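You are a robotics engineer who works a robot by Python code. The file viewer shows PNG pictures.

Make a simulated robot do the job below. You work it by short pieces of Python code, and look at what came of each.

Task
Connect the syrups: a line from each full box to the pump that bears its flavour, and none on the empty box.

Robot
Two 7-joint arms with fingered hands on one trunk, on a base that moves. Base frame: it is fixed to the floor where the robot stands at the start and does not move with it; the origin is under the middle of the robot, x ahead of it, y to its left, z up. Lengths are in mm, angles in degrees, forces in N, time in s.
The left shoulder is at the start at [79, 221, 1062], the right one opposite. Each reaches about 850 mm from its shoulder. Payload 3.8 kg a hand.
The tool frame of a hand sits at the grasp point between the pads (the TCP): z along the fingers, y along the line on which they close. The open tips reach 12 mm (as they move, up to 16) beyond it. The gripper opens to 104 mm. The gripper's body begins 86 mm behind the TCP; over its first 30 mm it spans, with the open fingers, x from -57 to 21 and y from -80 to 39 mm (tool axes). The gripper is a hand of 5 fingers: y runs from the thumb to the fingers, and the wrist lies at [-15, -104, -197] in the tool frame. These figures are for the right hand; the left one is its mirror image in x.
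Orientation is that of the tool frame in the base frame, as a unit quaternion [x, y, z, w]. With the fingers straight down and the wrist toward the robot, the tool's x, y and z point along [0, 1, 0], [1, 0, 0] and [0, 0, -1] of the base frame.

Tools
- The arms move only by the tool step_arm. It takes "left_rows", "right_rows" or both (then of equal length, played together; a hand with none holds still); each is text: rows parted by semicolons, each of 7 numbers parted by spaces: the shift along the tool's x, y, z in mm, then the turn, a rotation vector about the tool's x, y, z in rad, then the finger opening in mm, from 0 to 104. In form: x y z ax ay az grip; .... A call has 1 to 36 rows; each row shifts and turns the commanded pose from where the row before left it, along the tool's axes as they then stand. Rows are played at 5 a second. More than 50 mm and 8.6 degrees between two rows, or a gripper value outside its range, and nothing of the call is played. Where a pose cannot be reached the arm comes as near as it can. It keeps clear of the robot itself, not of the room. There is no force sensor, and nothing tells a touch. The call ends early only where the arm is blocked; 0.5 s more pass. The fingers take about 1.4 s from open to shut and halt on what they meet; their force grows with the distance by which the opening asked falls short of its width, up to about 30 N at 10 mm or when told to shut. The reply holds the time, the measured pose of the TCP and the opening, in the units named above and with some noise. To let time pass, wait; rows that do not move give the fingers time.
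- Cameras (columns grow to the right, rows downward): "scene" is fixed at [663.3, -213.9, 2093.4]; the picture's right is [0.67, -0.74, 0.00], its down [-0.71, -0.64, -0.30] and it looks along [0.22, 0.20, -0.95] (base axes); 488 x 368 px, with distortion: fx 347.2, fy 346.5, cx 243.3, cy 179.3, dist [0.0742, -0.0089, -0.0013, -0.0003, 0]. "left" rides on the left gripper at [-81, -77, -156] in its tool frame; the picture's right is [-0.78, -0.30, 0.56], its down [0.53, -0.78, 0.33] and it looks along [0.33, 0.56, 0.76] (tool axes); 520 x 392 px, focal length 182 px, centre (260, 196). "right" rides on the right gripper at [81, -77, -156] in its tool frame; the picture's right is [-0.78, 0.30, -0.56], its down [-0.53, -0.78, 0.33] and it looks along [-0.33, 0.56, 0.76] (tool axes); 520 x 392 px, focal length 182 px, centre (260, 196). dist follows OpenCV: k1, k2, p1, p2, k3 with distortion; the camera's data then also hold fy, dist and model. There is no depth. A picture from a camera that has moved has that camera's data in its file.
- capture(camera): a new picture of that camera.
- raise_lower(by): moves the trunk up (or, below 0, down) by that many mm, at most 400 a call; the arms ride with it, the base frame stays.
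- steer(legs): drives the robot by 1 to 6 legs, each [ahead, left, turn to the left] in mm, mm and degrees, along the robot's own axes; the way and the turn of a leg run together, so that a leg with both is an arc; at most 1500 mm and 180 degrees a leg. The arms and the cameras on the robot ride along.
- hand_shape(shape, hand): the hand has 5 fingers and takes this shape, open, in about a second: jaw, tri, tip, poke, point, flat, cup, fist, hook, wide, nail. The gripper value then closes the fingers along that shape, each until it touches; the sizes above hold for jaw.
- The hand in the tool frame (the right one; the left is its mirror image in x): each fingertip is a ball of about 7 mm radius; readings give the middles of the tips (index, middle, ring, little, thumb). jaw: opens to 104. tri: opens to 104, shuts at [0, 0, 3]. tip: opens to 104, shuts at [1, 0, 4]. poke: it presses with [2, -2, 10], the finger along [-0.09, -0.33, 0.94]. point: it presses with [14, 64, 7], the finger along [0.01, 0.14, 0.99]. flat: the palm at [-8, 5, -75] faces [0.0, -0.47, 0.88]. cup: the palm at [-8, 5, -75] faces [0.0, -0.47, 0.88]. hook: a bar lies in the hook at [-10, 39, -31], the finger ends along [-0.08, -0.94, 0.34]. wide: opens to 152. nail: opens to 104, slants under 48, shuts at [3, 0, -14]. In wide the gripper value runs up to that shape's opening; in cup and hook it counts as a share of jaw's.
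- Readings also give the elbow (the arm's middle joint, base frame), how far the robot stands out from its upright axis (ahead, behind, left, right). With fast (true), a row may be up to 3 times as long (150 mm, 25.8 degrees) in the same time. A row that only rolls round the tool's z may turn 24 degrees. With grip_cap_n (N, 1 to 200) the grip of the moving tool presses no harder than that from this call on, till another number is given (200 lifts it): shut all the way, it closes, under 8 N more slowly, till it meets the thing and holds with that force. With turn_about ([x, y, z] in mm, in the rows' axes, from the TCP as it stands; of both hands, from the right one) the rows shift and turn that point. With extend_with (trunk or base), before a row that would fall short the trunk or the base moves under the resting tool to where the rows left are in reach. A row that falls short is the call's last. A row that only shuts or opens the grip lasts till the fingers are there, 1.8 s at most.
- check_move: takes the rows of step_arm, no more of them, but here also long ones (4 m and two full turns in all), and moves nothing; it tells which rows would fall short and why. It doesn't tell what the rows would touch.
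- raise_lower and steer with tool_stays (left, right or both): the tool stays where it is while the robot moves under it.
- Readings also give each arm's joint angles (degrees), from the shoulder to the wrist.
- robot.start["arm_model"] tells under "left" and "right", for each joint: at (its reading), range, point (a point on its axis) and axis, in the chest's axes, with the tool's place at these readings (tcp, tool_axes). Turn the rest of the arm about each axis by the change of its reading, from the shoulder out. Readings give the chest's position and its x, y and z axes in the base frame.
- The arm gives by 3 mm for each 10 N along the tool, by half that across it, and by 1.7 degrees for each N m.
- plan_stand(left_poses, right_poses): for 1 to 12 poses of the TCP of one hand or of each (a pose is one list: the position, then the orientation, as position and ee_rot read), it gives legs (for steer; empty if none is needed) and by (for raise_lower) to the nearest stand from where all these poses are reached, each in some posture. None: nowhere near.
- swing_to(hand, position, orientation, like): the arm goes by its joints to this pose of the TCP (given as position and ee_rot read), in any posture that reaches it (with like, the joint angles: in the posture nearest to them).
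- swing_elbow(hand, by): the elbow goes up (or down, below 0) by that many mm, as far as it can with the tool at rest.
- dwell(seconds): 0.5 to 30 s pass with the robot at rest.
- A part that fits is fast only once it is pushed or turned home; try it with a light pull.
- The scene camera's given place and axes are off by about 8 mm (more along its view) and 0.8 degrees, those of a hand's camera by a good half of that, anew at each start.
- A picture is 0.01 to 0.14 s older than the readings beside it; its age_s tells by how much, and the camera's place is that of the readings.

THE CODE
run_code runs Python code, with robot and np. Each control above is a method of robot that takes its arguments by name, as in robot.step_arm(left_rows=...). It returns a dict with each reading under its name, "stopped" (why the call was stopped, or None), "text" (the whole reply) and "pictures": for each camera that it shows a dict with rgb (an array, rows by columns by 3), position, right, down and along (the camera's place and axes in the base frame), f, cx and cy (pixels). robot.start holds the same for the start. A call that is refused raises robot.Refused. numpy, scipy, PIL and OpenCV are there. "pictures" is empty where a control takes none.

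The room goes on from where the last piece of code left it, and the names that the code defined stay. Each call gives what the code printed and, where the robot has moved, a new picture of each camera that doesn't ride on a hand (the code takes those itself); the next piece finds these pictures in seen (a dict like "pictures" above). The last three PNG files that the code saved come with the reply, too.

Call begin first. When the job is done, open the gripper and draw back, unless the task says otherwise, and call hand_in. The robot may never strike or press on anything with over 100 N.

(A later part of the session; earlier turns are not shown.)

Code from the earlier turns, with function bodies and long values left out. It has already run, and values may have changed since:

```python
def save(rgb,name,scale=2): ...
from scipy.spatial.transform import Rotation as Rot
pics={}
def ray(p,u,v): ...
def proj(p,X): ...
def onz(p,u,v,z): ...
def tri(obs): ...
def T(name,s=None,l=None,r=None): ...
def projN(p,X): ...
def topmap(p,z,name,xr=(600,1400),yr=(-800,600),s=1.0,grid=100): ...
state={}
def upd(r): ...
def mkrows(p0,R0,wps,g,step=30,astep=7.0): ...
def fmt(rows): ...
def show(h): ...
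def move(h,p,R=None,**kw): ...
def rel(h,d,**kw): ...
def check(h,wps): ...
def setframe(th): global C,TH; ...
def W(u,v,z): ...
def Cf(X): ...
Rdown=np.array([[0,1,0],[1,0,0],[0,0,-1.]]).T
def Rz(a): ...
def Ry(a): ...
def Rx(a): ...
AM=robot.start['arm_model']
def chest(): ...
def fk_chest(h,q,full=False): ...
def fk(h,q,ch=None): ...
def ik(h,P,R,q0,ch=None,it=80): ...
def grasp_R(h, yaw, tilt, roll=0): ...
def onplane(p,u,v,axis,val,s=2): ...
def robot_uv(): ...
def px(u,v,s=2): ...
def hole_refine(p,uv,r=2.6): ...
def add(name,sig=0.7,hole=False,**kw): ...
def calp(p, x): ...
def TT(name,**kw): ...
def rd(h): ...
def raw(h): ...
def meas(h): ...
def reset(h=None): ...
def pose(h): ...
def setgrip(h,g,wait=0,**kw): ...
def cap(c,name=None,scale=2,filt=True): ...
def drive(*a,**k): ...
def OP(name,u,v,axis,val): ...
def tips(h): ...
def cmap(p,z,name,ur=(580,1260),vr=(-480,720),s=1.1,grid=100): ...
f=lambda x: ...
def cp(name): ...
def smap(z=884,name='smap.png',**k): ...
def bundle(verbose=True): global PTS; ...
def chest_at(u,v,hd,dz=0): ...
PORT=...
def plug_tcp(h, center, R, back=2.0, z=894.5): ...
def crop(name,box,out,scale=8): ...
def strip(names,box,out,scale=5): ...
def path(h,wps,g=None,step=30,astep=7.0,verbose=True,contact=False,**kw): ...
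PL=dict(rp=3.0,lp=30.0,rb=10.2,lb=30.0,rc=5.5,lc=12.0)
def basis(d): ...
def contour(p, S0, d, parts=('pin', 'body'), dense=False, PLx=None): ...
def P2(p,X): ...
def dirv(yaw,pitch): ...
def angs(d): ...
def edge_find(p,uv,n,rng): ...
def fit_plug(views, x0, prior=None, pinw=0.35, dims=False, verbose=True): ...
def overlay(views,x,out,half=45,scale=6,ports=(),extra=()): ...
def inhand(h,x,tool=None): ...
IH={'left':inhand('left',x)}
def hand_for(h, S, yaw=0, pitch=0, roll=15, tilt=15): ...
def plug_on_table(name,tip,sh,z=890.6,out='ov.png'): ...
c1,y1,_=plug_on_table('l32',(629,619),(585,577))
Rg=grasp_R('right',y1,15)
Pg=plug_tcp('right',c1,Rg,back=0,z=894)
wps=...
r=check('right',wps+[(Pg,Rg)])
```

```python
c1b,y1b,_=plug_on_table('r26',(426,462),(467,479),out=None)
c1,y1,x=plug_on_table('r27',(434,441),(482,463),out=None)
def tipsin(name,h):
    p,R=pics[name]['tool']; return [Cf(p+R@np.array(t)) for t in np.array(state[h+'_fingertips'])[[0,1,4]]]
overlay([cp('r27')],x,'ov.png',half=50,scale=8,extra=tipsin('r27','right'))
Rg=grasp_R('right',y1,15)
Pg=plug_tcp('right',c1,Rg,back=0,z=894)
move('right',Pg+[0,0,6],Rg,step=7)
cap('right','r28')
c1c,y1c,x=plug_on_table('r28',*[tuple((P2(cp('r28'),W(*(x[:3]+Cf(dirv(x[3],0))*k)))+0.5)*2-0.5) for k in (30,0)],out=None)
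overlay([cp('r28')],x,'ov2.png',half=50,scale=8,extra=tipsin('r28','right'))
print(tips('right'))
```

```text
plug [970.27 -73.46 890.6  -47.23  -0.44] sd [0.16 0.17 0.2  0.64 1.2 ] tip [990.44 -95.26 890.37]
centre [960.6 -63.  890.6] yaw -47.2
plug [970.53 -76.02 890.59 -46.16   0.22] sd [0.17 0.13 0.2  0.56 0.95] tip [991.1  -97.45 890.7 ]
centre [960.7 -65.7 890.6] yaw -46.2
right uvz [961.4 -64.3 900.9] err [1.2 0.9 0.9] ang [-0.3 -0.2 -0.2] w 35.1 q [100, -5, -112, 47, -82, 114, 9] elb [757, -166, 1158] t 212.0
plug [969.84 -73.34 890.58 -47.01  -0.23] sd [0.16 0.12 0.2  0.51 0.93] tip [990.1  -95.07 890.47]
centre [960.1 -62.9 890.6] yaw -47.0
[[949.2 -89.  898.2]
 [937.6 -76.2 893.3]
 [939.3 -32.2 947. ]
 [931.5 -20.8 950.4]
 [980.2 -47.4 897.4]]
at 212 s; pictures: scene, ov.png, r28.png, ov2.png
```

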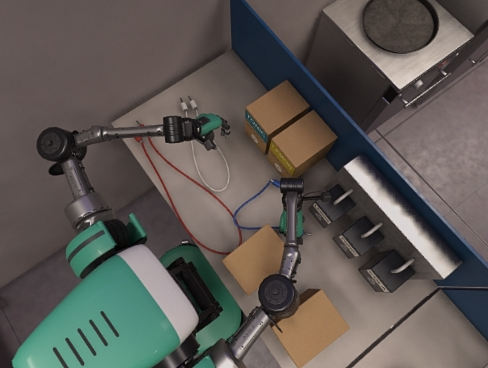

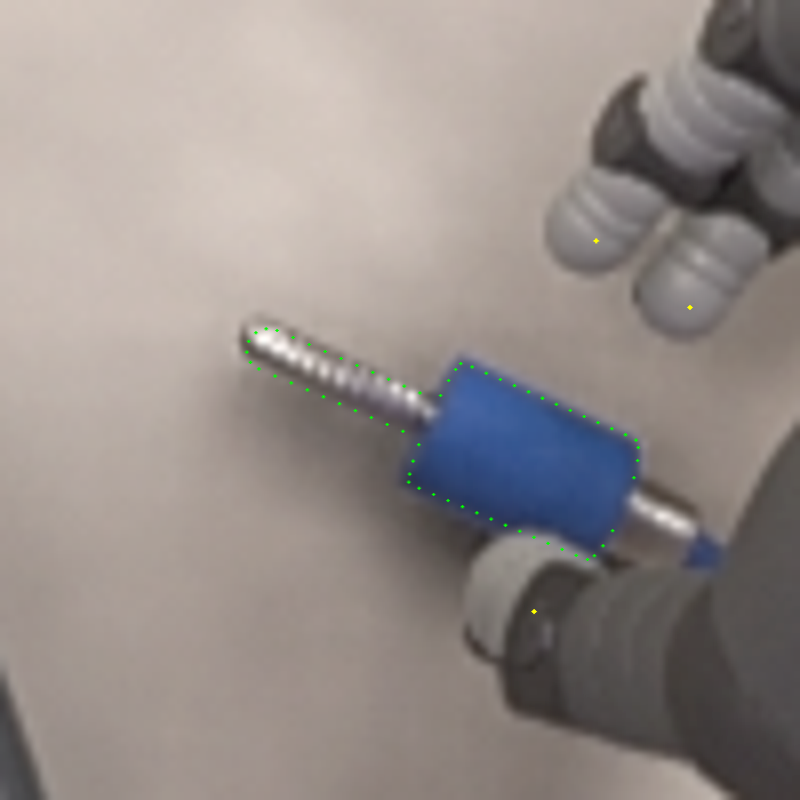

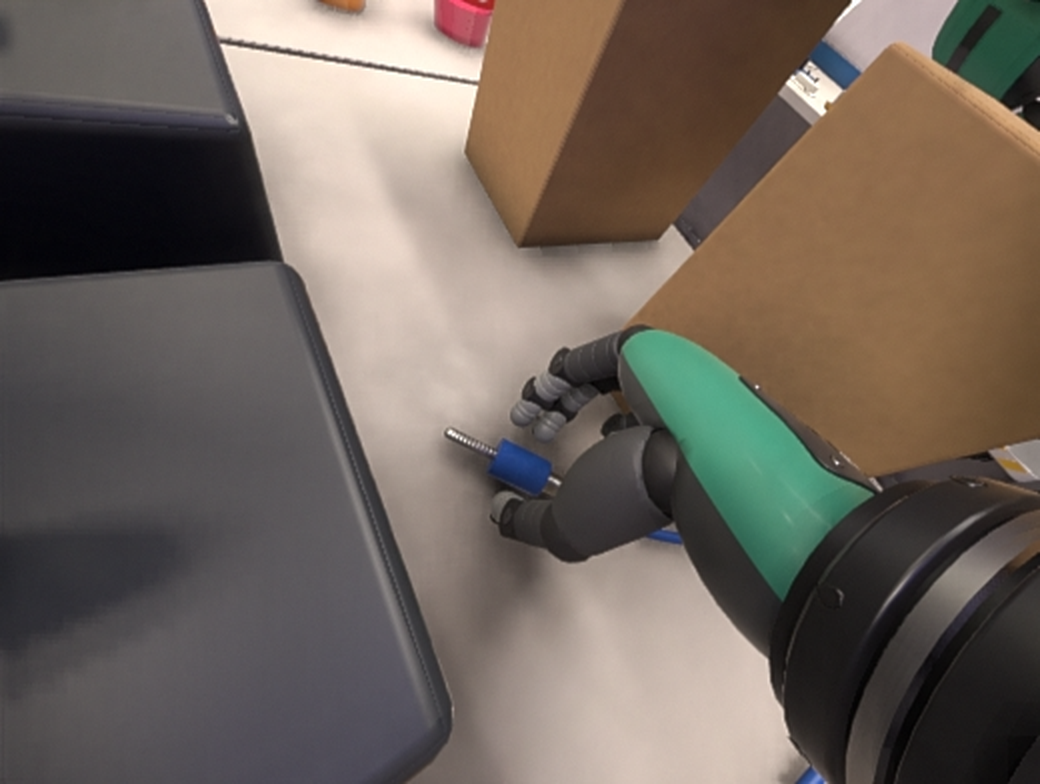

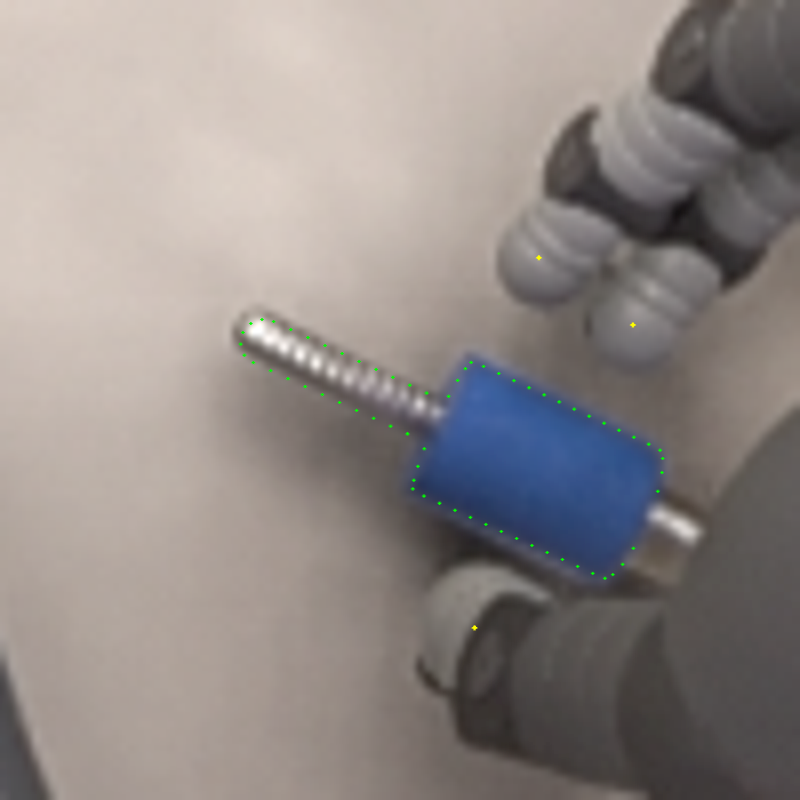

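```python
PL.update(rb=9.8,lb=29,lp=30)
Pg=plug_tcp('right',(c1c+np.array([0.2,-0.6,0])),Rg,back=0,z=894)
move('right',Pg,Rg,step=4,contact=True)
setgrip('right',0,wait=1,grip_cap_n=20)
cap('right','r29')
move('right',Pg+[0,0,32],Rg,step=6)
print(state['right_fingertips'])
cap('right','r30')
strip(['r28','r29','r30'],(205,185,295,275),'strip.png')
```

```text
right uvz [959.2 -62.8 894.9] err [-0.7  0.2  0.9] ang [-0.3 -0.2 -0.2] w 35.1 q [99, -5, -110, 47, -84, 115, 9] elb [758, -166, 1151] t 212.8
right width 15.4 tips [[9.4, 15.8, 3.7], [-7.7, 15.6, 4.5], [-25.3, -7.3, -62.5], [-35.7, -8.5, -67.3], [-0.1, -13.5, 3.2]]
right uvz [960.8 -63.3 926.9] err [ 0.9 -0.2  0.9] ang [ 0.2  0.1 -0. ] w 15.3 q [105, -5, -114, 48, -78, 115, 8] elb [757, -167, 1175] t 216.1
[[9.9, 15.2, 4.6], [-7.7, 15.6, 4.5], [-24.7, -4.1, -66.3], [-37.5, -5.1, -70.9], [-0.1, -13.5, 3.2]]
at 216 s; pictures: scene, r29.png, r30.png, strip.png
```

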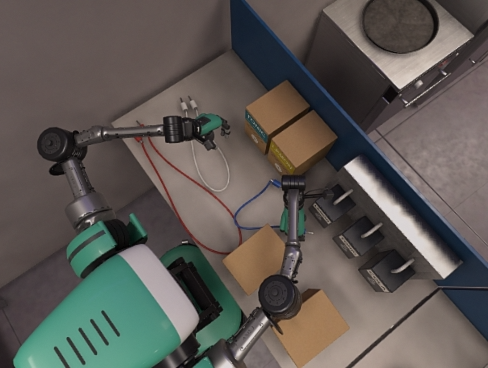

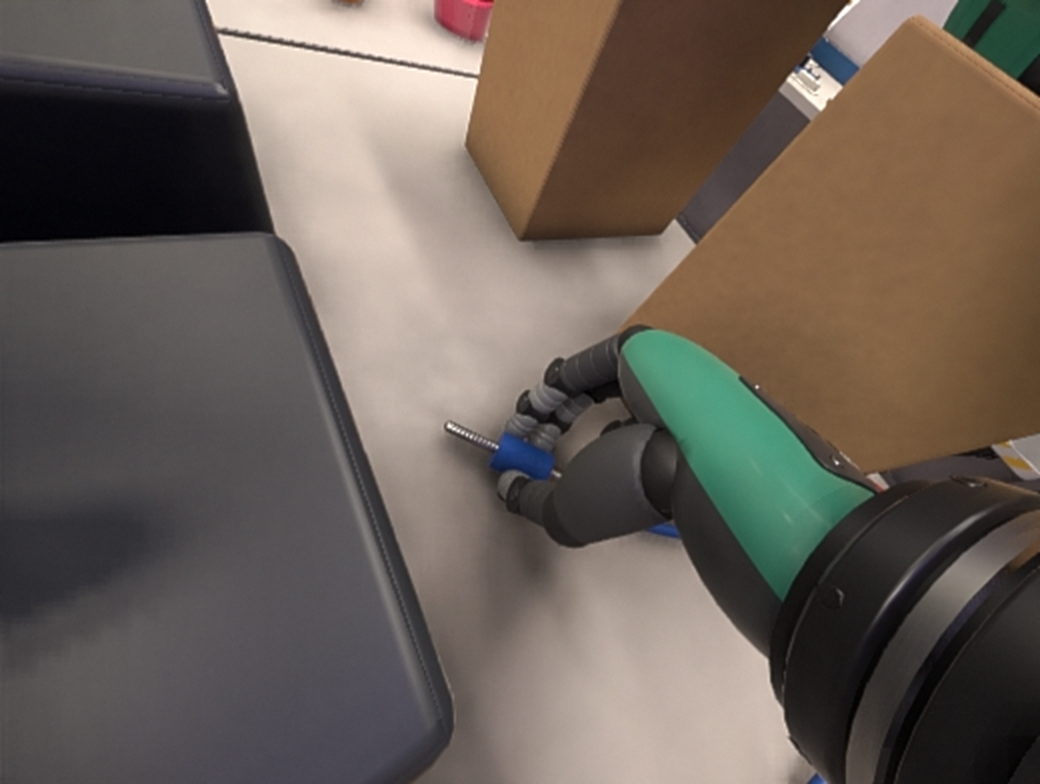

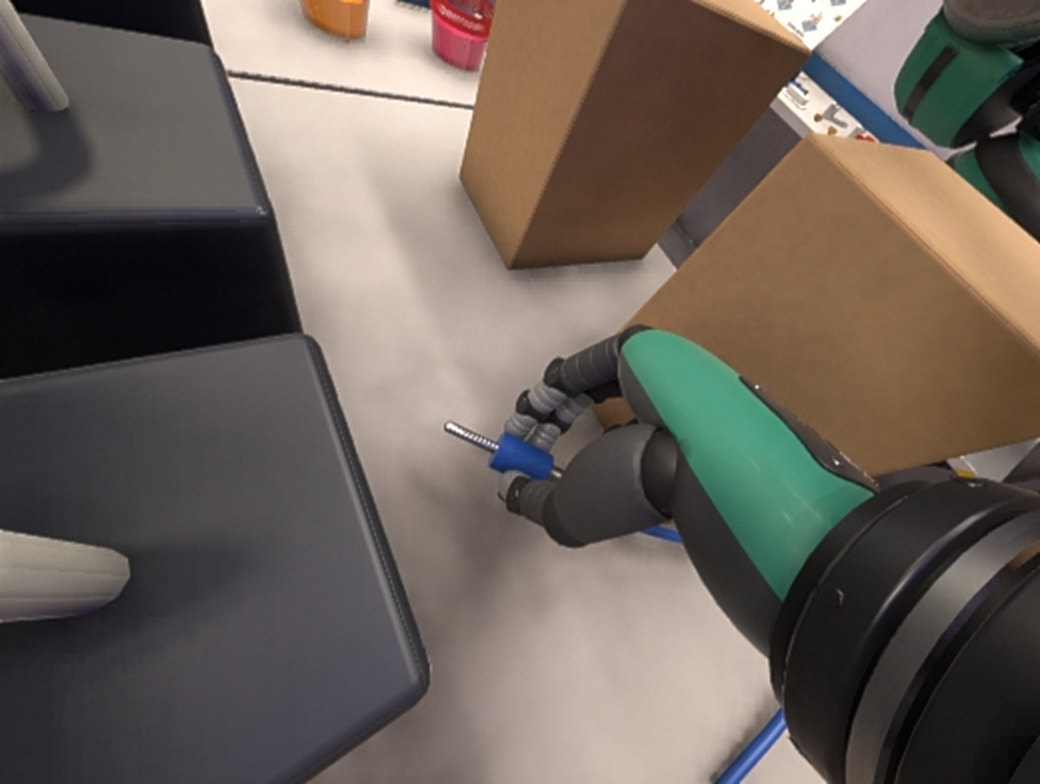

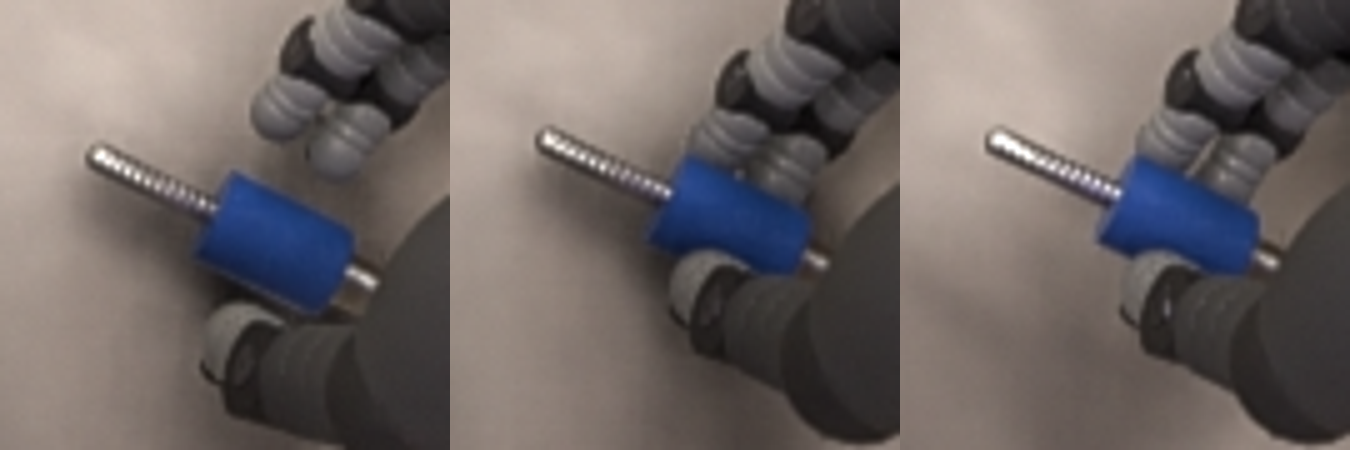

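```python
p_,R_=pics['r29']['tool']
x=np.array([*(c1c+Cf(dirv(y1,0))*14.5),y1,0]); IH['right']=inhand('right',x,(p_,R_))
HS=np.array([[0,0,0,20],[-5,35,-30,28],[-35,25,-45,26],[-15,0,-80,46],[0,-40,-45,25],[-15,-45,-125,45],[-15,-75,-160,45],[-15,-104,-197,56],[81,-77,-156,27],[45,-75,-160,16]],float)
def spheres(h,P,R,elbow=None):
    S_=HS.copy()
    if h=='left': S_[:,0]*=-1
    c=(P+S_[:,:3]@R.T)@C; out=np.c_[c,S_[:,3]]
    if elbow is not None:
        e=Cf(elbow); w=c[7]
        out=np.r_[out,[[*(w+(e-w)*t),r] for t,r in ((.2,30),(.35,30),(.5,32),(.65,36),(.8,45),(1,62))]]
    return out
BOX={'table':(654,1220,-475,690,850,881),'wallL':(-500,1300,686,800,0,2500),'back':(1218,1240,-1500,690,880,1180),'tonic':(1040,1216,236,360,880,1069),'lemon':(1040,1216,96,220,880,1069),
 'panel':(1130,1218,-400,12,880,1125),'pL':(1040,1130,-106,-16,880,1005),'pT':(1040,1130,-236,-146,880,1005),'pC':(1040,1130,-366,-276,880,1005),
 'tL':(1078,1130,-67,-55,1000,1050),'tT':(1078,1130,-197,-185,1000,1050),'tC':(1078,1130,-327,-315,1000,1050),
 'cola':(686,870,-128,6,880,1069),'empty':(690,868,-350,-224,880,1069),'next':(654,1220,-1500,-530,850,1010)}
def clear(sp,skip=()):
    best=(1e9,None,None)
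    for k,b in BOX.items():
        if k in skip: continue
        lo=np.array(b[0::2]);hi=np.array(b[1::2]); d=np.linalg.norm(np.maximum(0,np.maximum(lo-sp[:,:3],sp[:,:3]-hi)),axis=1)-sp[:,3]
        if d.min()<best[0]: best=(round(float(d.min()),1),k,int(d.argmin()))
    return best
def sclear(a,b): return float((np.linalg.norm(a[:,None,:3]-b[None,:,:3],axis=2)-a[:,3,None]-b[None,:,3]).min())
def cursp(h): return spheres(h,*pose(h),state[h+'_elbow'])
CAM={'left':(np.array([-81,-77,-156.]),np.array([[-0.78,-0.30,0.56],[0.53,-0.78,0.33],[0.33,0.56,0.76]])),'right':(np.array([81,-77,-156.]),np.array([[-0.78,0.30,-0.56],[-0.53,-0.78,0.33],[-0.33,0.56,0.76]]))}
def find_view(h,target,dirn,dist=(150,330),n=6000,margin=22,top=3,seed=0,avoid=None):
    # dirn: wished direction from the target to the camera (counter frame)
    rng=np.random.default_rng(seed); other='left' if h=='right' else 'right'; osp=cursp(other) if avoid is None else avoid
    dirn=np.array(dirn,float); dirn/=np.linalg.norm(dirn); target=np.array(target,float); cands=[]
    sg=1 if h=='left' else -1
    for i in range(n):
        d=dirn+rng.normal(0,0.17,3); d/=np.linalg.norm(d); D=rng.uniform(*dist); cam=target+d*D
        yaw,pit,rol=sg*rng.uniform(-100,80),rng.uniform(-50,50),rng.uniform(-50,50)
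        R=C@Rz(yaw)@Ry(pit)@Rx(rol)@Rdown; P=W(*cam)-R@CAM[h][0]
        c=CAM[h][1]@(R.T@(W(*target)-W(*cam)))
        if c[2]<=0: continue
        a,b=sg*c[0]/c[2]*181.5,c[1]/c[2]*181.5
        if abs(a)>205 or abs(b)>145 or not(a>65 or b<-75): continue
        sp=spheres(h,P,R)
        if clear(sp)[0]<margin or sclear(sp,osp)<margin: continue
        res=c[2]/181.5
        cands.append((D/250+np.degrees(np.arccos(d@dirn))/25+res*0.3+(abs(pit)+abs(rol))/250,P,R,(round(yaw),round(pit),round(rol)),cam,(round(a),round(b))))
    cands.sort(key=lambda t:t[0]); out=[]
    for sc_,P,R,an,cam,ab in cands[:40]:
        q,ep,ea,el=ik(h,P,R,state[h+'_joint angles'],it=50); lo,hi=np.array(AM[h]['range']).T
        if ep>0.5 or ea>0.3 or min((q-lo).min(),(hi-q).min())<5: continue
        sp=spheres(h,P,R,el)
        if clear(sp)[0]<margin or sclear(sp,osp)<margin: continue
        print(len(out),'score',round(sc_,2),'tcp',Cf(P),'ypr',an,'cam',cam,'px',ab,'q',q.round(),'elb',Cf(el),clear(sp),round(sclear(sp,osp)))
        out.append((P,R))
        if len(out)>=top: break
    return out
def pathclear(h,wps,skip=()):
    p0,R0=pose(h); other='left' if h=='right' else 'right'; osp=cursp(other); worst=(1e9,); ws=1e9
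    for wp in wps:
        p1,R1=wp[0],wp[1]; rv=Rot.from_matrix(R0.T@R1).as_rotvec()
        for t in np.linspace(0,1,12)[1:]:
            sp=spheres(h,p0+(p1-p0)*t,R0@Rot.from_rotvec(rv*t).as_matrix()); c=clear(sp,skip)
            if c[0]<worst[0]: worst=(*c,Cf(p0+(p1-p0)*t).round())
            ws=min(ws,sclear(sp,osp))
        p0,R0=p1,R1
    print('path clearance',worst,'other arm',round(ws)); return min(worst[0],ws)
P,R=hand_for('right',(995,-60.8,926),roll=15)
wps=[(W(972,-62,930),grasp_R('right',-20,15,8)),(P,R)]
pathclear('right',wps)
path('right',wps,step=8,astep=4)
cap('right','r31')
vs=find_view('left',PORT['pL'],(-0.55,0.75,0.3))
```

```text
path clearance (14.4, 'cola', 6, array([980., -62., 929.])) other arm 177
right uvz [980.4 -60.7 930. ] err [-0.   1.2  0.8] ang [-0.1  0.1  0.3] w 15.3 q [113, 17, -112, 87, -95, 90, -17] elb [746, -281, 1221] t 219.1
0 score 2.57 tcp [935.3 176.2 949.9] ypr (11, -28, -12) cam [ 800.8  100.4 1063.8] px (203, -79) q [ 83.  69. -92. 136.   8. -69. 100.] elb [ 605.2  487.1 1118.3] (48.9, 'table', 0) 91
1 score 2.64 tcp [933.5 152.5 938.9] ypr (10, -24, -17) cam [ 800.9   97.8 1066.4] px (159, -67) q [ 82.  68. -92. 135.  11. -62. 102.] elb [ 607.3  485.6 1115.5] (37.9, 'table', 0) 88
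2 score 2.85 tcp [951.8  98.4 942.1] ypr (9, 17, -37) cam [ 923.4  123.9 1130.2] px (104, -39) q [ 92.  59. -90. 111.  77. -49.  83.] elb [ 651.1  460.1 1136.1] (24.9, 'lemon', 1) 50
at 219 s; pictures: scene, r31.png
```

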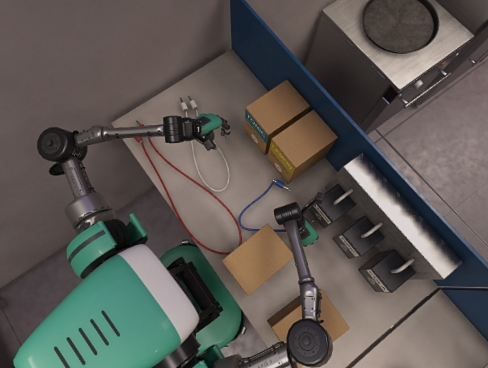

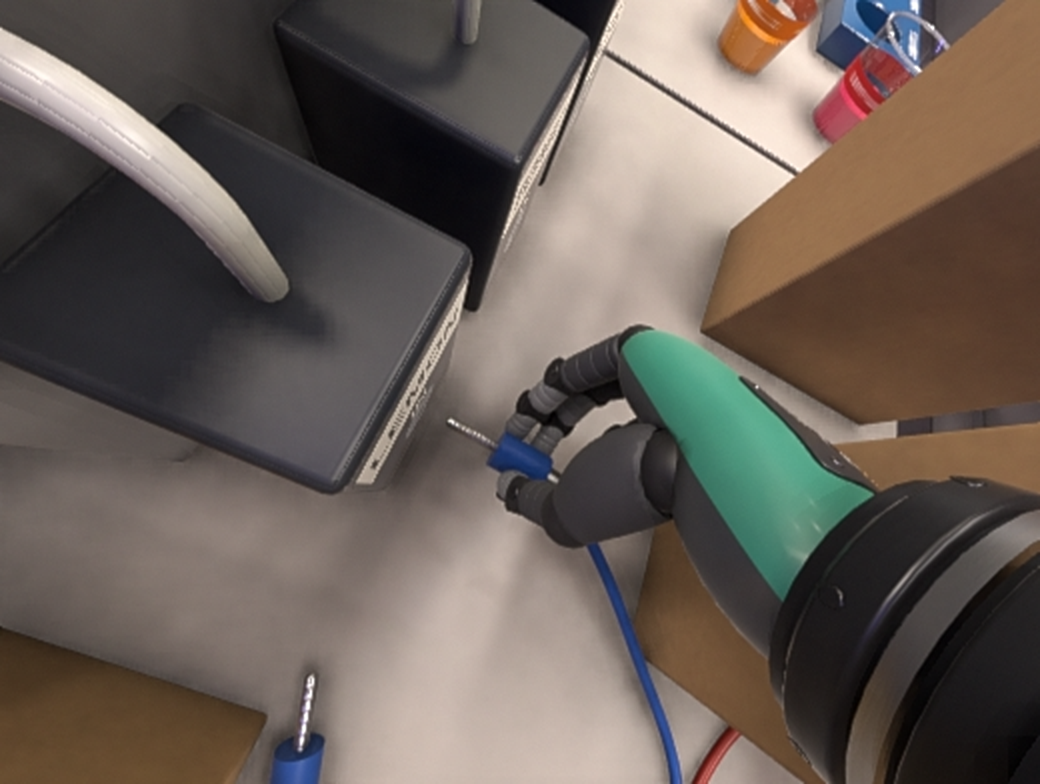

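```python
def find_view(h,target,dirn,dist=(140,300),n=12000,margin=20,top=3,seed=0,avoid=None,nik=80,zmin=25):
    rng=np.random.default_rng(seed); other='left' if h=='right' else 'right'; osp=cursp(other) if avoid is None else avoid
    dirn=np.array(dirn,float); dirn/=np.linalg.norm(dirn); target=np.array(target,float); cands=[]
    sg=1 if h=='left' else -1; Rn=pose(h)[1]
    U,_,Vt=np.linalg.svd(CAM[h][1]); Mc=U@Vt
    for i in range(n):
        d=dirn+rng.normal(0,0.17,3); d/=np.linalg.norm(d); D=rng.uniform(*dist); cam=target+d*D
        a,b=rng.uniform(-150,205),rng.uniform(-145,145)
        if not(a>65 or b<-80): continue
        c=np.array([sg*a/181.5,b/181.5,1]); c/=np.linalg.norm(c); ct=Mc.T@c; w=-(C@d)
        ax=np.cross(ct,w); nn=np.linalg.norm(ax)
        R=Rot.from_rotvec(w*rng.uniform(-np.pi,np.pi)).as_matrix()@Rot.from_rotvec(ax/nn*np.arctan2(nn,ct@w)).as_matrix()
        P=W(*cam)-R@CAM[h][0]
        sp=spheres(h,P,R)
        if (sp[:,2]-sp[:,3]).min()<881+zmin or sclear(sp,osp)<margin or clear(sp)[0]<margin: continue
        turn=np.degrees(Rot.from_matrix(Rn.T@R).magnitude())
        cands.append((D*c[2]/150+np.degrees(np.arccos(d@dirn))/25+turn/150,P,R,round(turn),cam,(round(a),round(b))))
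    cands.sort(key=lambda t:t[0]); out=[]
    for sc_,P,R,an,cam,ab in cands[:nik]:
        q,ep,ea,el=ik(h,P,R,state[h+'_joint angles'],it=45); lo,hi=np.array(AM[h]['range']).T
        if ep>0.5 or ea>0.3 or min((q-lo).min(),(hi-q).min())<4: continue
        sp=spheres(h,P,R,el)
        if clear(sp)[0]<margin or sclear(sp,osp)<margin: continue
        print(len(out),'score',round(sc_,2),'tcp',Cf(P),'z',Cf(R[:,2]*100).round(),'turn',an,'cam',cam,'px',ab,'q',q.round(),'elb',Cf(el),clear(sp),round(sclear(sp,osp)))
        out.append((P,R))
        if len(out)>=top: break
    return out
vs=find_view('left',PORT['pL'],(-0.55,0.75,0.3),top=5)
```

```text
0 score 2.29 tcp [957.2 168.6 943.9] z [   7.   -2. -100.] turn 28 cam [ 863.1   97.7 1095.4] px (149, -143) q [ 98.  60. -94. 118.  53. -64.  64.] elb [ 648.4  462.8 1153. ] (21.6, 'lemon', 1) 42
1 score 2.35 tcp [935.4 150.6 927.2] z [ -9. -26. -96.] turn 20 cam [ 875.   112.1 1105.2] px (134, -120) q [ 96.  62. -94. 117.  65. -59.  68.] elb [ 639.9  468.8 1147.3] (26.2, 'table', 0) 48
2 score 2.38 tcp [1014.6   43.2 1077.7] z [ 76. -64. -12.] turn 97 cam [ 841.3   93.8 1012.7] px (170, 141) q [ 81.  53. -95. 105. -92. -46. 158.] elb [ 667.5  438.8 1092.4] (30.0, 'lemon', 2) 25
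3 score 2.55 tcp [1013.4   64.2 1046.4] z [ 80. -57. -20.] turn 107 cam [850.5 134.7 973.4] px (152, 40) q [  87.   57. -103.  103. -105.  -41.  155.] elb [ 656.9  452.8 1113.8] (21.5, 'lemon', 0) 34
4 score 2.6 tcp [ 996.3  118.3 1044.3] z [ 94. -31. -14.] turn 99 cam [822.7 130.1 963.3] px (202, -1) q [ 79.  64. -99. 115. -83. -50. 126.] elb [ 621.6  474.7 1099.1] (23.7, 'lemon', 0) 64
at 219 s; pictures: none, as the robot has not moved
```

```python
P,R=vs[0]
wps=[(P+W(-20,20,70),R),(P,R)]
pathclear('left',wps); r=check('left',wps)
path('left',wps,step=20,g=20)
def plug_guess(h):
    p,R=pose(h); s,d=IH[h]; return np.array([*Cf(p+R@s),*angs(R@d)])
cap('left','l33'); cap('right','r32',0)
V=[cp('l33'),cp('r32')]
x=fit_plug(V,plug_guess('right'),prior=[3,3,3,5,5])
overlay(V,x,'ov.png',half=40,scale=8,ports=[PORT['pL']])
```

```text
path clearance (21.6, 'lemon', 1, array([957., 169., 944.])) other arm 42
every row is in reach
left fingertips at the last pose, as now bent (base frame): [[995.0, -28.0, 941.0], [999.0, -12.0, 941.0], [969.0, 14.0, 999.0], [971.0, 26.0, 1004.0], [949.0, -7.0, 939.0]]
left uvz [956.9 167.3 944.3] err [-0.4 -1.3  0.3] ang [-0.  -0.2 -0.1] w 20.6 q [118, 57, -116, 119, 56, -56, 70] elb [650, 457, 1203] t 225.7
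plug [994.29 -61.86 924.46   7.06  -2.55] sd [0.18 0.32 0.47 1.11 1.57] tip [1024.03  -58.18  923.12]
at 226 s; pictures: scene, l33.png, ov.png
```

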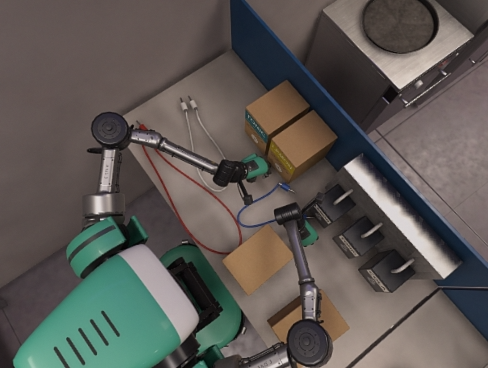

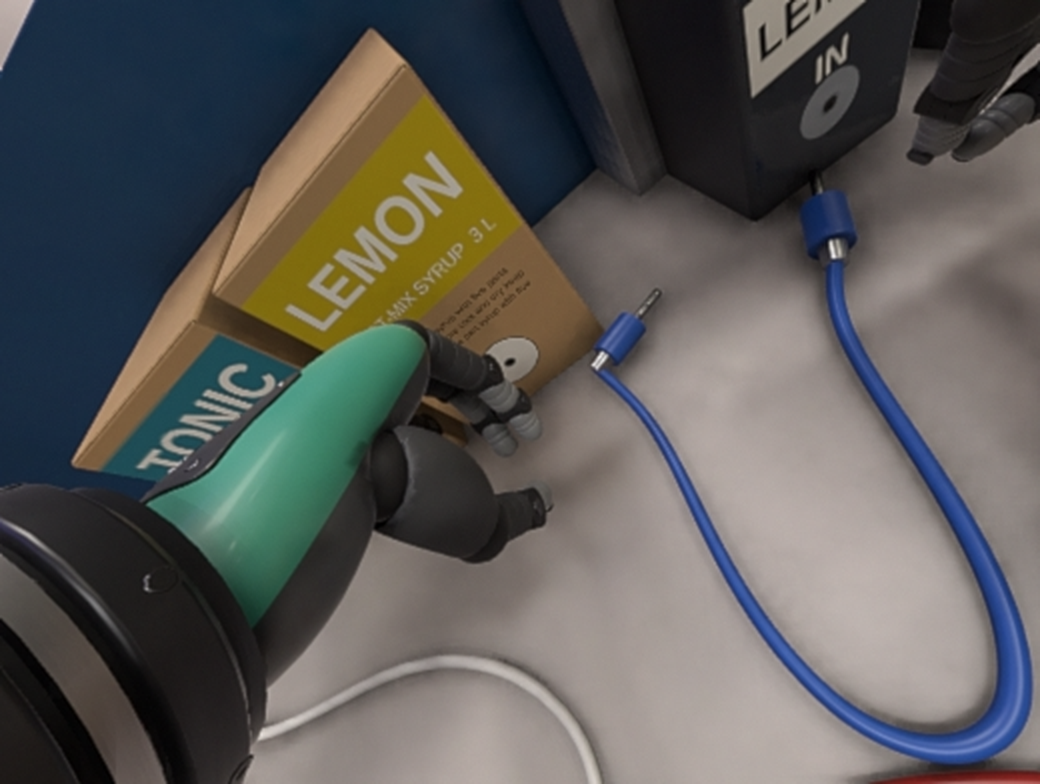

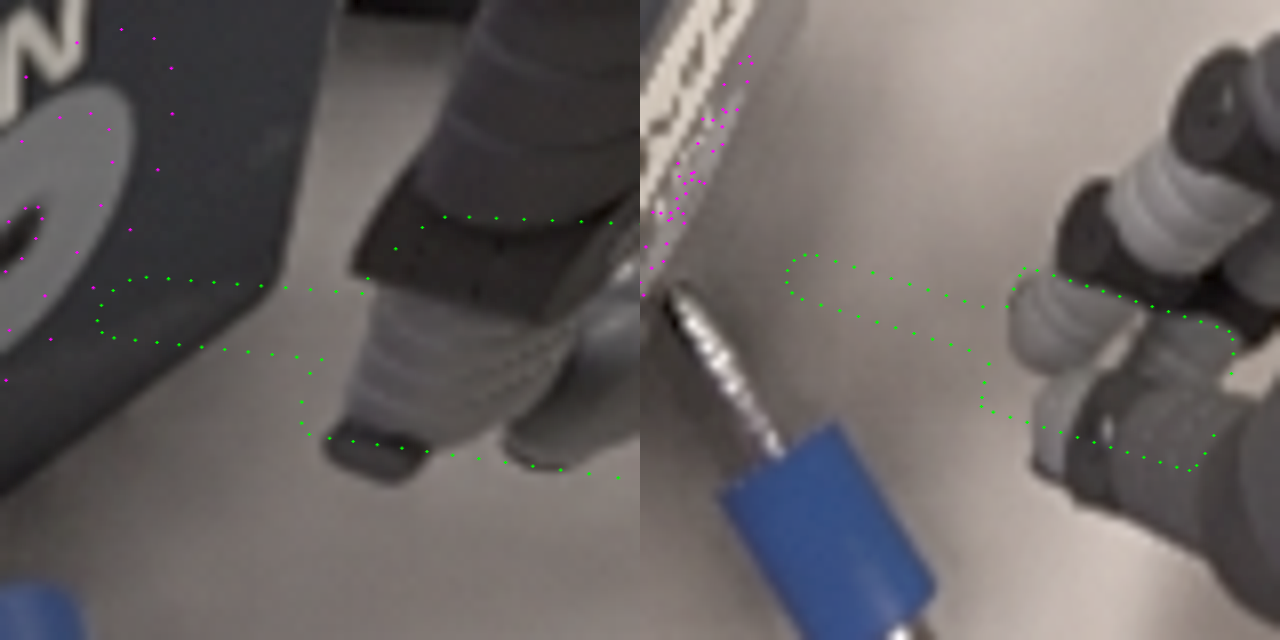

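```python
def toolpt(name,u,v,xval):
    p=cp(name); o,d=ray(p,*px(u,v)); P,R=pics[name]['tool']; o=R.T@(o-P); d=R.T@d
    return o+d*(xval-o[0])/d[0]
setgrip('right',19)
move('right',W(965,-60,975),grasp_R('right',35,15,10),step=12)
cap('right','r33',0); cap('left','l34')
a=crop('r33',(235,150,345,290),None,6); a.save('crop.png')
print(state['right_fingertips'])
```

```text
right width 18.7 tips [[8.1, 16.8, 4.4], [-8.7, 16.8, 4.2], [-25.1, -6.6, -57.3], [-36.9, -9.0, -62.0], [0.0, -17.3, 3.1]]
right uvz [966.5 -60.  975.2] err [1.5 0.  0.2] ang [-0.2  0.1 -0.2] w 19.2 q [120, 26, -112, 101, -102, 82, -45] elb [722, -324, 1247] t 228.4
[[8.1, 16.8, 4.4], [-8.7, 16.8, 4.2], [-25.1, -6.6, -57.3], [-36.9, -9.0, -62.0], [0.0, -17.3, 3.1]]
at 228 s; pictures: scene, l34.png, crop.png
```

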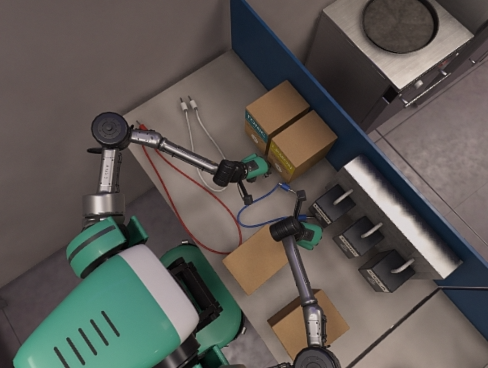

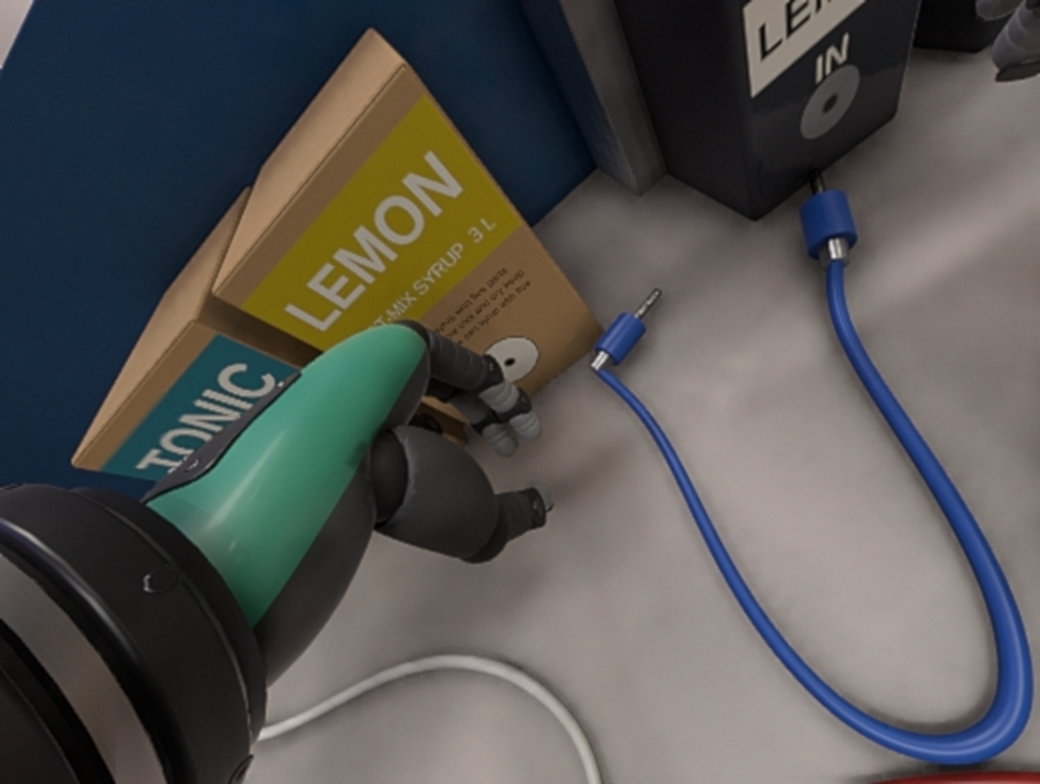

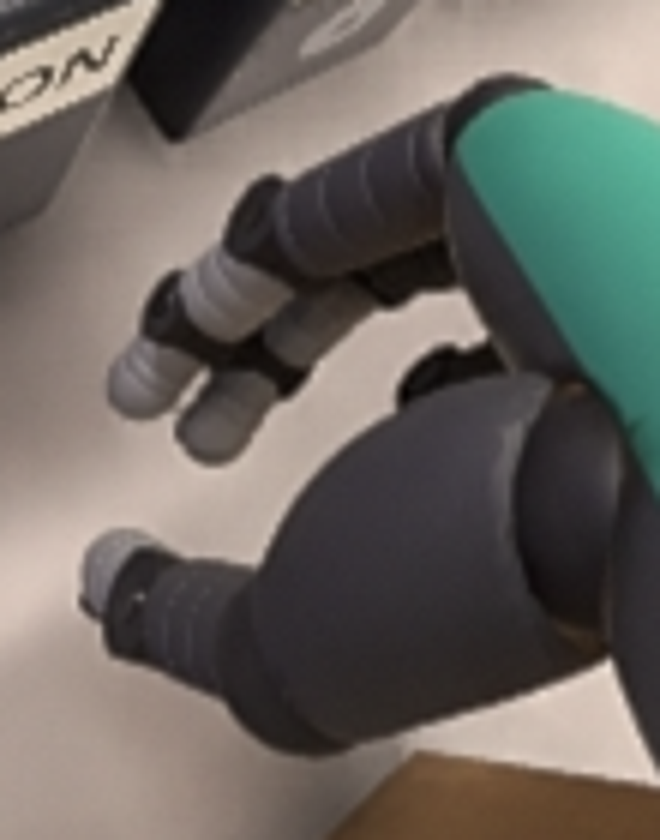

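```python
for n,(a,b),xv in [('itip',(143,383),9),('iDIP',(190,315),9),('iPIP',(275,232),10),('iMCP',(495,135),10),('mtip',(212,428),-9),('mDIP',(262,365),-9),('ttip',(122,568),0),('tIP',(150,605),0),('tMCP',(300,665),0)]:
    u=(a/6+235)*2-0.5; v=(b/6+150)*2-0.5
    print(n,toolpt('r33',u,v,xv))
c1,y1,x=plug_on_table('r32',(2*(240-40+ (672-640)/8),2*(222-40+290/8)),(2*(240-40+(785-640)/8),2*(222-40+460/8)),out='ov.png') if False else (None,None,None)
save(pics['r32']['rgb'],'r32.png'); save(pics['r33']['rgb'],'r33.png')
```

```text
itip [ 9.  15.8  1.4]
iDIP [ 9.  28.1 -7.4]
iPIP [ 10.   37.  -29.2]
iMCP [ 10.   31.4 -77.3]
mtip [-9.  17.1  3.6]
mDIP [-9.  28.3 -7.1]
ttip [  0.  -16.2   2.9]
tIP [  0.  -24.2  -9.9]
tMCP [  0.  -36.2 -49.5]
at 228 s; pictures: r32.png, r33.png
```

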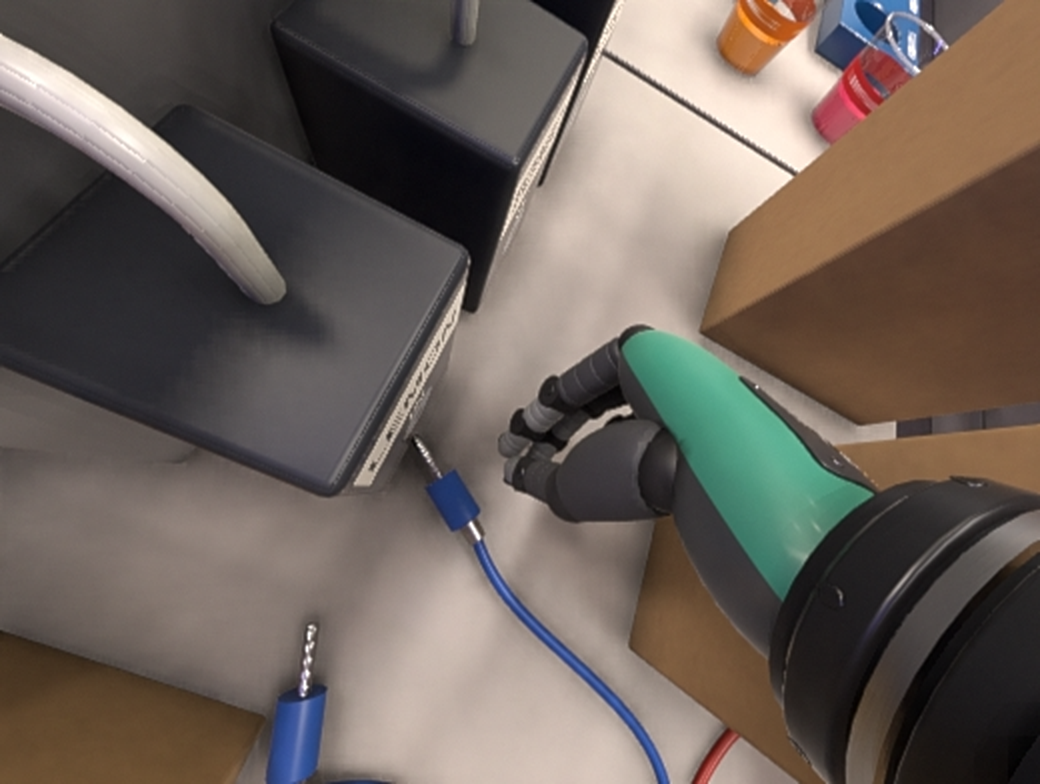

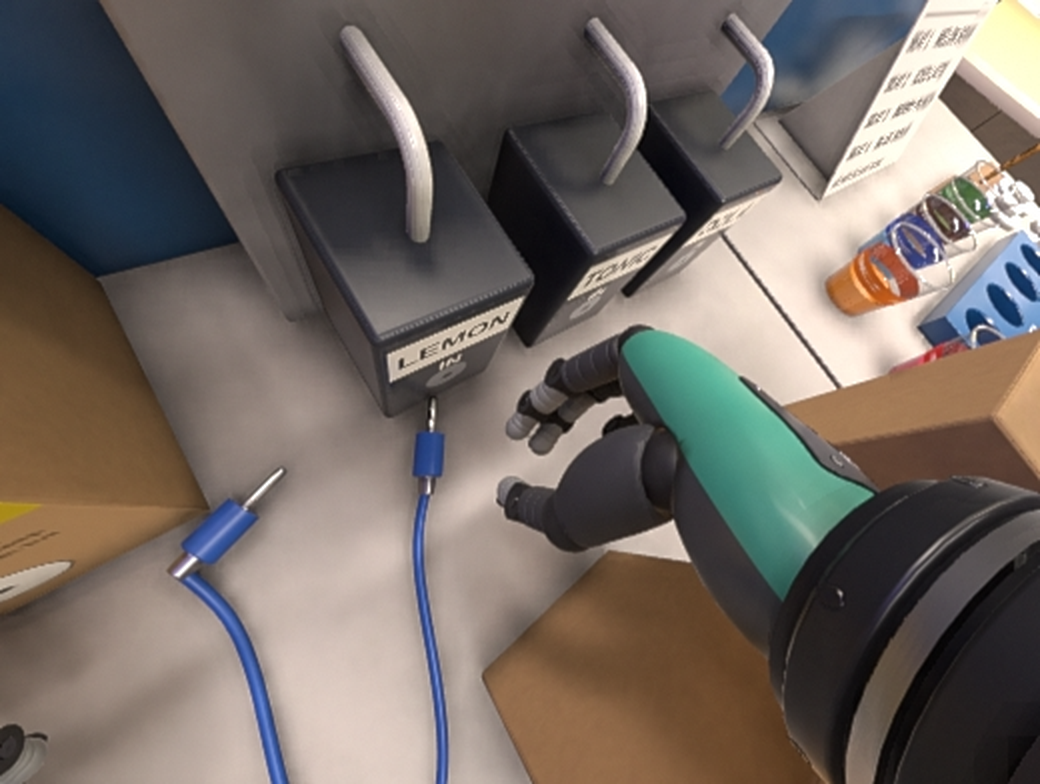

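```python
c1,y1,x=plug_on_table('r32',(414,436),(443,480),z=890.8,out=None)
c1b,y1b,xb=plug_on_table('r33',(433,398),(430,437),z=890.8,out=None)
c2,y2,x2=plug_on_table('r33',(284,470),(245,508),z=890.8,out=None)
for yaw,tilt,roll in [(y1,8,0),(y1,8,4),(y1+10,8,3),(y1+15,8,3),(y1+10,10,3)]:
    R=grasp_R('right',yaw,tilt,roll); P=plug_tcp('right',c1,R,back=0,z=894.3)
    q,ep,ea,el=ik('right',P,R,state['right_joint angles'])
    print(round(yaw),tilt,roll,clear(spheres('right',P,R,el),skip=('table',)),q.round(),round(ep,1),Cf(el))
```

```text
plug [1013.8   -36.96  890.8   -32.93    0.25] sd [0.12 0.12 0.2  0.38 0.89] tip [1038.98  -53.27  890.93]
centre [1001.6  -29.1  890.8] yaw -32.9
plug [1014.04  -38.72  890.78  -33.83   -0.19] sd [0.16 0.16 0.2  0.56 0.88] tip [1038.96  -55.42  890.68]
centre [1002.   -30.6  890.8] yaw -33.8
plug [1028.98   79.21  890.77  -68.82   -0.15] sd [0.14 0.14 0.21 0.5  0.88] tip [1039.81   51.23  890.69]
centre [1023.7   92.7  890.8] yaw -68.8
-33 8 0 (-26.7, 'lemon', 7) [  94.  -19. -104.   18. -100.  114.  -21.] 10.8 [ 734.8  -96.4 1127.7]
-33 8 4 (-11.8, 'lemon', 7) [  95.  -17. -106.   22.  -95.  111.  -19.] 0.0 [ 739.  -105.3 1132.7]
-23 8 3 (-3.7, 'lemon', 7) [  99.  -11. -110.   36.  -92.  108.  -21.] 0.0 [ 749.5 -133.7 1147.3]
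-18 8 3 (3.9, 'lemon', 7) [ 100.   -9. -111.   42.  -92.  106.  -22.] 0.0 [ 752.9 -146.4 1155. ]
-23 10 3 (-0.3, 'lemon', 7) [  99.  -10. -111.   39.  -92.  107.  -18.] 0.0 [ 750.9 -138.6 1150.6]
at 228 s; pictures: none, as the robot has not moved
```

```python
Rg=grasp_R('right',-24,15,0); cc=(c1+c1b)/2
Pg=plug_tcp('right',cc,Rg,back=1,z=894.0)
print(clear(spheres('right',Pg,Rg),skip=('table',)))
move('left',pose('left')[0]+W(-25,45,10),None)
wps=[(W(985,-35,945),grasp_R('right',-15,15,3)),(Pg+[0,0,20],Rg)]
pathclear('right',wps+[(Pg,Rg)],skip=('table',))
path('right',wps,g=34,step=12)
move('right',Pg+[0,0,4],Rg,step=6)
cap('right','r34')
def refit(name,x,z=890.8,out=None):
    x=fit_plug([cp(name)],[x[0],x[1],z,x[3],0],prior=[6,6,0.2,10,1.0])
    c=x[:3]-Cf(dirv(x[3],0))*PL['lb']/2; print('centre',c,'yaw',round(x[3],1))
    if out: overlay([cp(name)],x,out,half=50,scale=8,extra=tipsin(name,'right' if name[0]=='r' else 'left'))
    return c,x[3],x
c1,y1,x=refit('r34',x,out='ov.png')
print(tips('right'),Cf(pose('right')[0]))
```

```text
(2.4, 'lemon', 7)
left uvz [933.1 213.9 954.4] err [1.1 1.1 0.2] ang [-0.1 -0.2 -0.1] w 20.6 q [119, 69, -116, 124, 57, -56, 63] elb [603, 490, 1193] t 229.2
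path clearance (2.4, 'lemon', 7, array([1000.,  -29.,  894.])) other arm 47
right uvz [1001.3  -29.9  914.5] err [ 1.  -0.7  0.5] ang [ 0.   0.2 -0.1] w 34.1 q [101, -12, -112, 40, -93, 110, -14] elb [747, -130, 1159] t 231.9
right uvz [1000.5  -29.1  897.6] err [ 0.2  0.1 -0.4] ang [ 0.   0.1 -0.1] w 34.1 q [98, -12, -108, 39, -99, 110, -14] elb [749, -134, 1140] t 232.9
plug [1012.83  -37.51  890.79  -34.63   -2.55] sd [0.17 0.16 0.2  0.83 1.32] tip [1037.49  -54.55  889.46]
centre [1000.9  -29.3  890.8] yaw -34.6
[[ 998.2  -54.8  895.9]
 [ 983.5  -47.6  891.1]
 [ 967.4   -7.2  946.8]
 [ 956.8    0.1  948.3]
 [1010.4   -6.8  895. ]] [1000.3  -29.2  897.9]
at 233 s; pictures: scene, r34.png, ov.png
```

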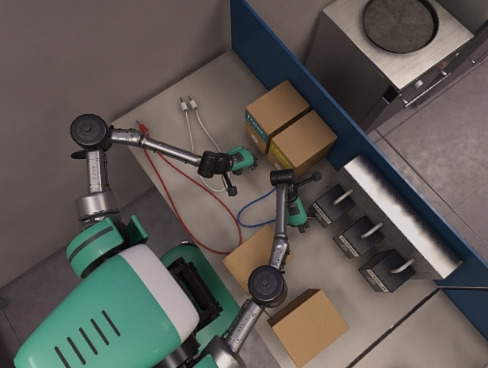

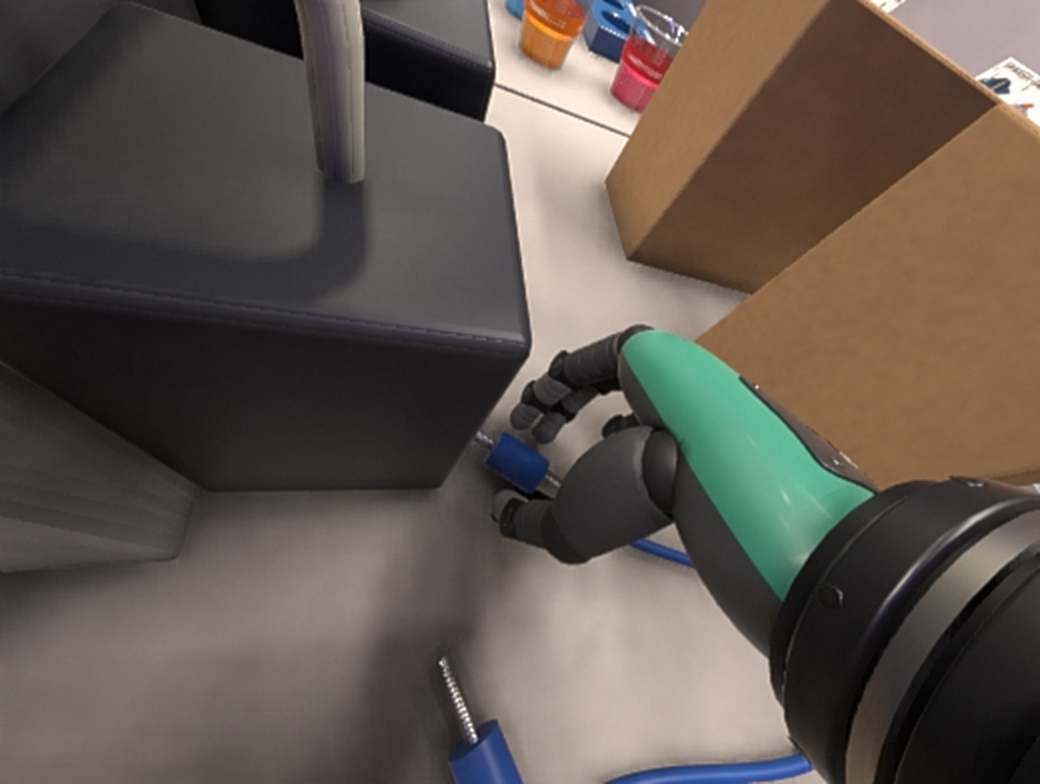

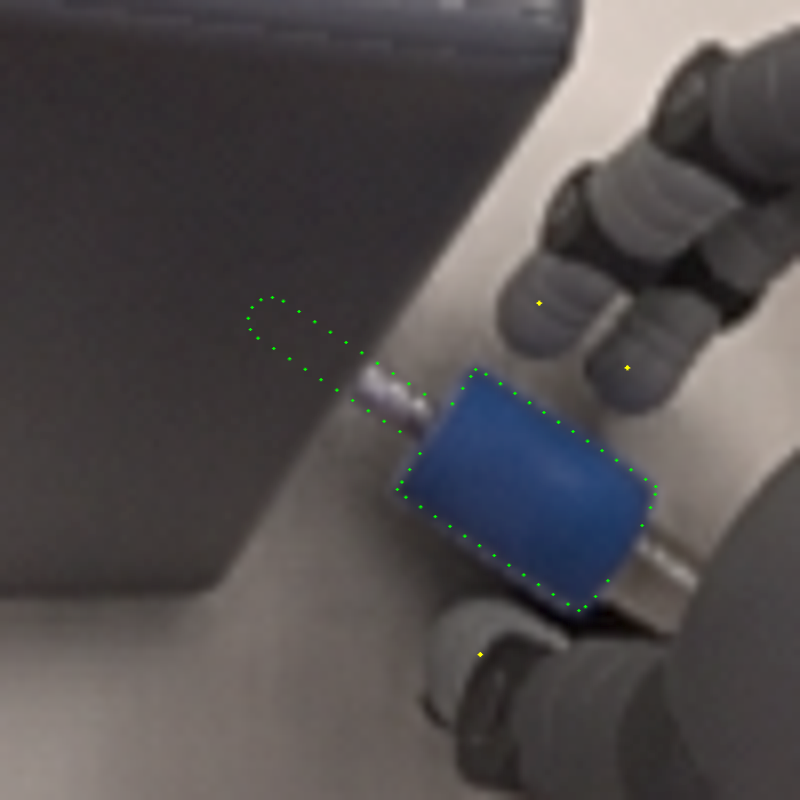

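```python
Pg=plug_tcp('right',c1,Rg,back=0.5,z=893.4)
move('right',Pg,Rg,step=4,contact=True)
setgrip('right',0,grip_cap_n=6)
names=[]
def rec(h,n):
    cap(h,n,0); names.append(n); print(n,state['time_s'],state[h+'_width'],np.array(state[h+'_fingertips'])[[0,1,4]].tolist())
rec('right','r35')
path('right',[(Pg+W(-3,0,7),Rg),(W(980,-45,901),grasp_R('right',0,15,0))],step=7,astep=5)
rec('right','r36')
for i in range(3):
    upd(robot.dwell(seconds=5)); rec('right',f'r{37+i}')
strip(names,(215,200,290,250),'strip.png',4)
```

```text
right uvz [999.8 -29.  895. ] err [-0.  -0.2  1.6] ang [-0.2 -0.1  0. ] w 34.1 q [95, -12, -103, 39, -106, 112, -14] elb [751, -136, 1133] t 233.9
right width 20.6 tips [[8.0, 17.8, 3.7], [-9.5, 15.6, 3.5], [-25.1, -6.6, -57.3], [-36.3, -7.8, -62.0], [0.3, -17.6, 3.3]]
r35 235.2 20.6 [[8.0, 17.8, 3.7], [-9.5, 15.6, 3.5], [0.3, -17.6, 3.3]]
right uvz [980.5 -44.7 902.3] err [0.5 0.3 1.3] ang [-0.3 -0.3 -0.1] w 19.2 q [101, 6, -105, 75, -110, 106, -19] elb [764, -222, 1158] t 237.0
r36 237.0 19.2 [[8.5, 17.1, 4.6], [-9.2, 13.5, 3.7], [1.4, -17.8, 2.8]]
r37 242.0 17.0 [[8.0, 17.2, 4.0], [-7.6, 13.8, 3.5], [0.0, -17.3, 3.2]]
r38 247.1 16.3 [[8.8, 16.0, 3.6], [-8.9, 14.4, 4.3], [-0.3, -15.8, 2.5]]
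r39 252.1 14.0 [[8.7, 15.8, 3.6], [-9.2, 13.2, 3.5], [-0.2, -15.8, 2.5]]
at 252 s; pictures: scene, strip.png
```

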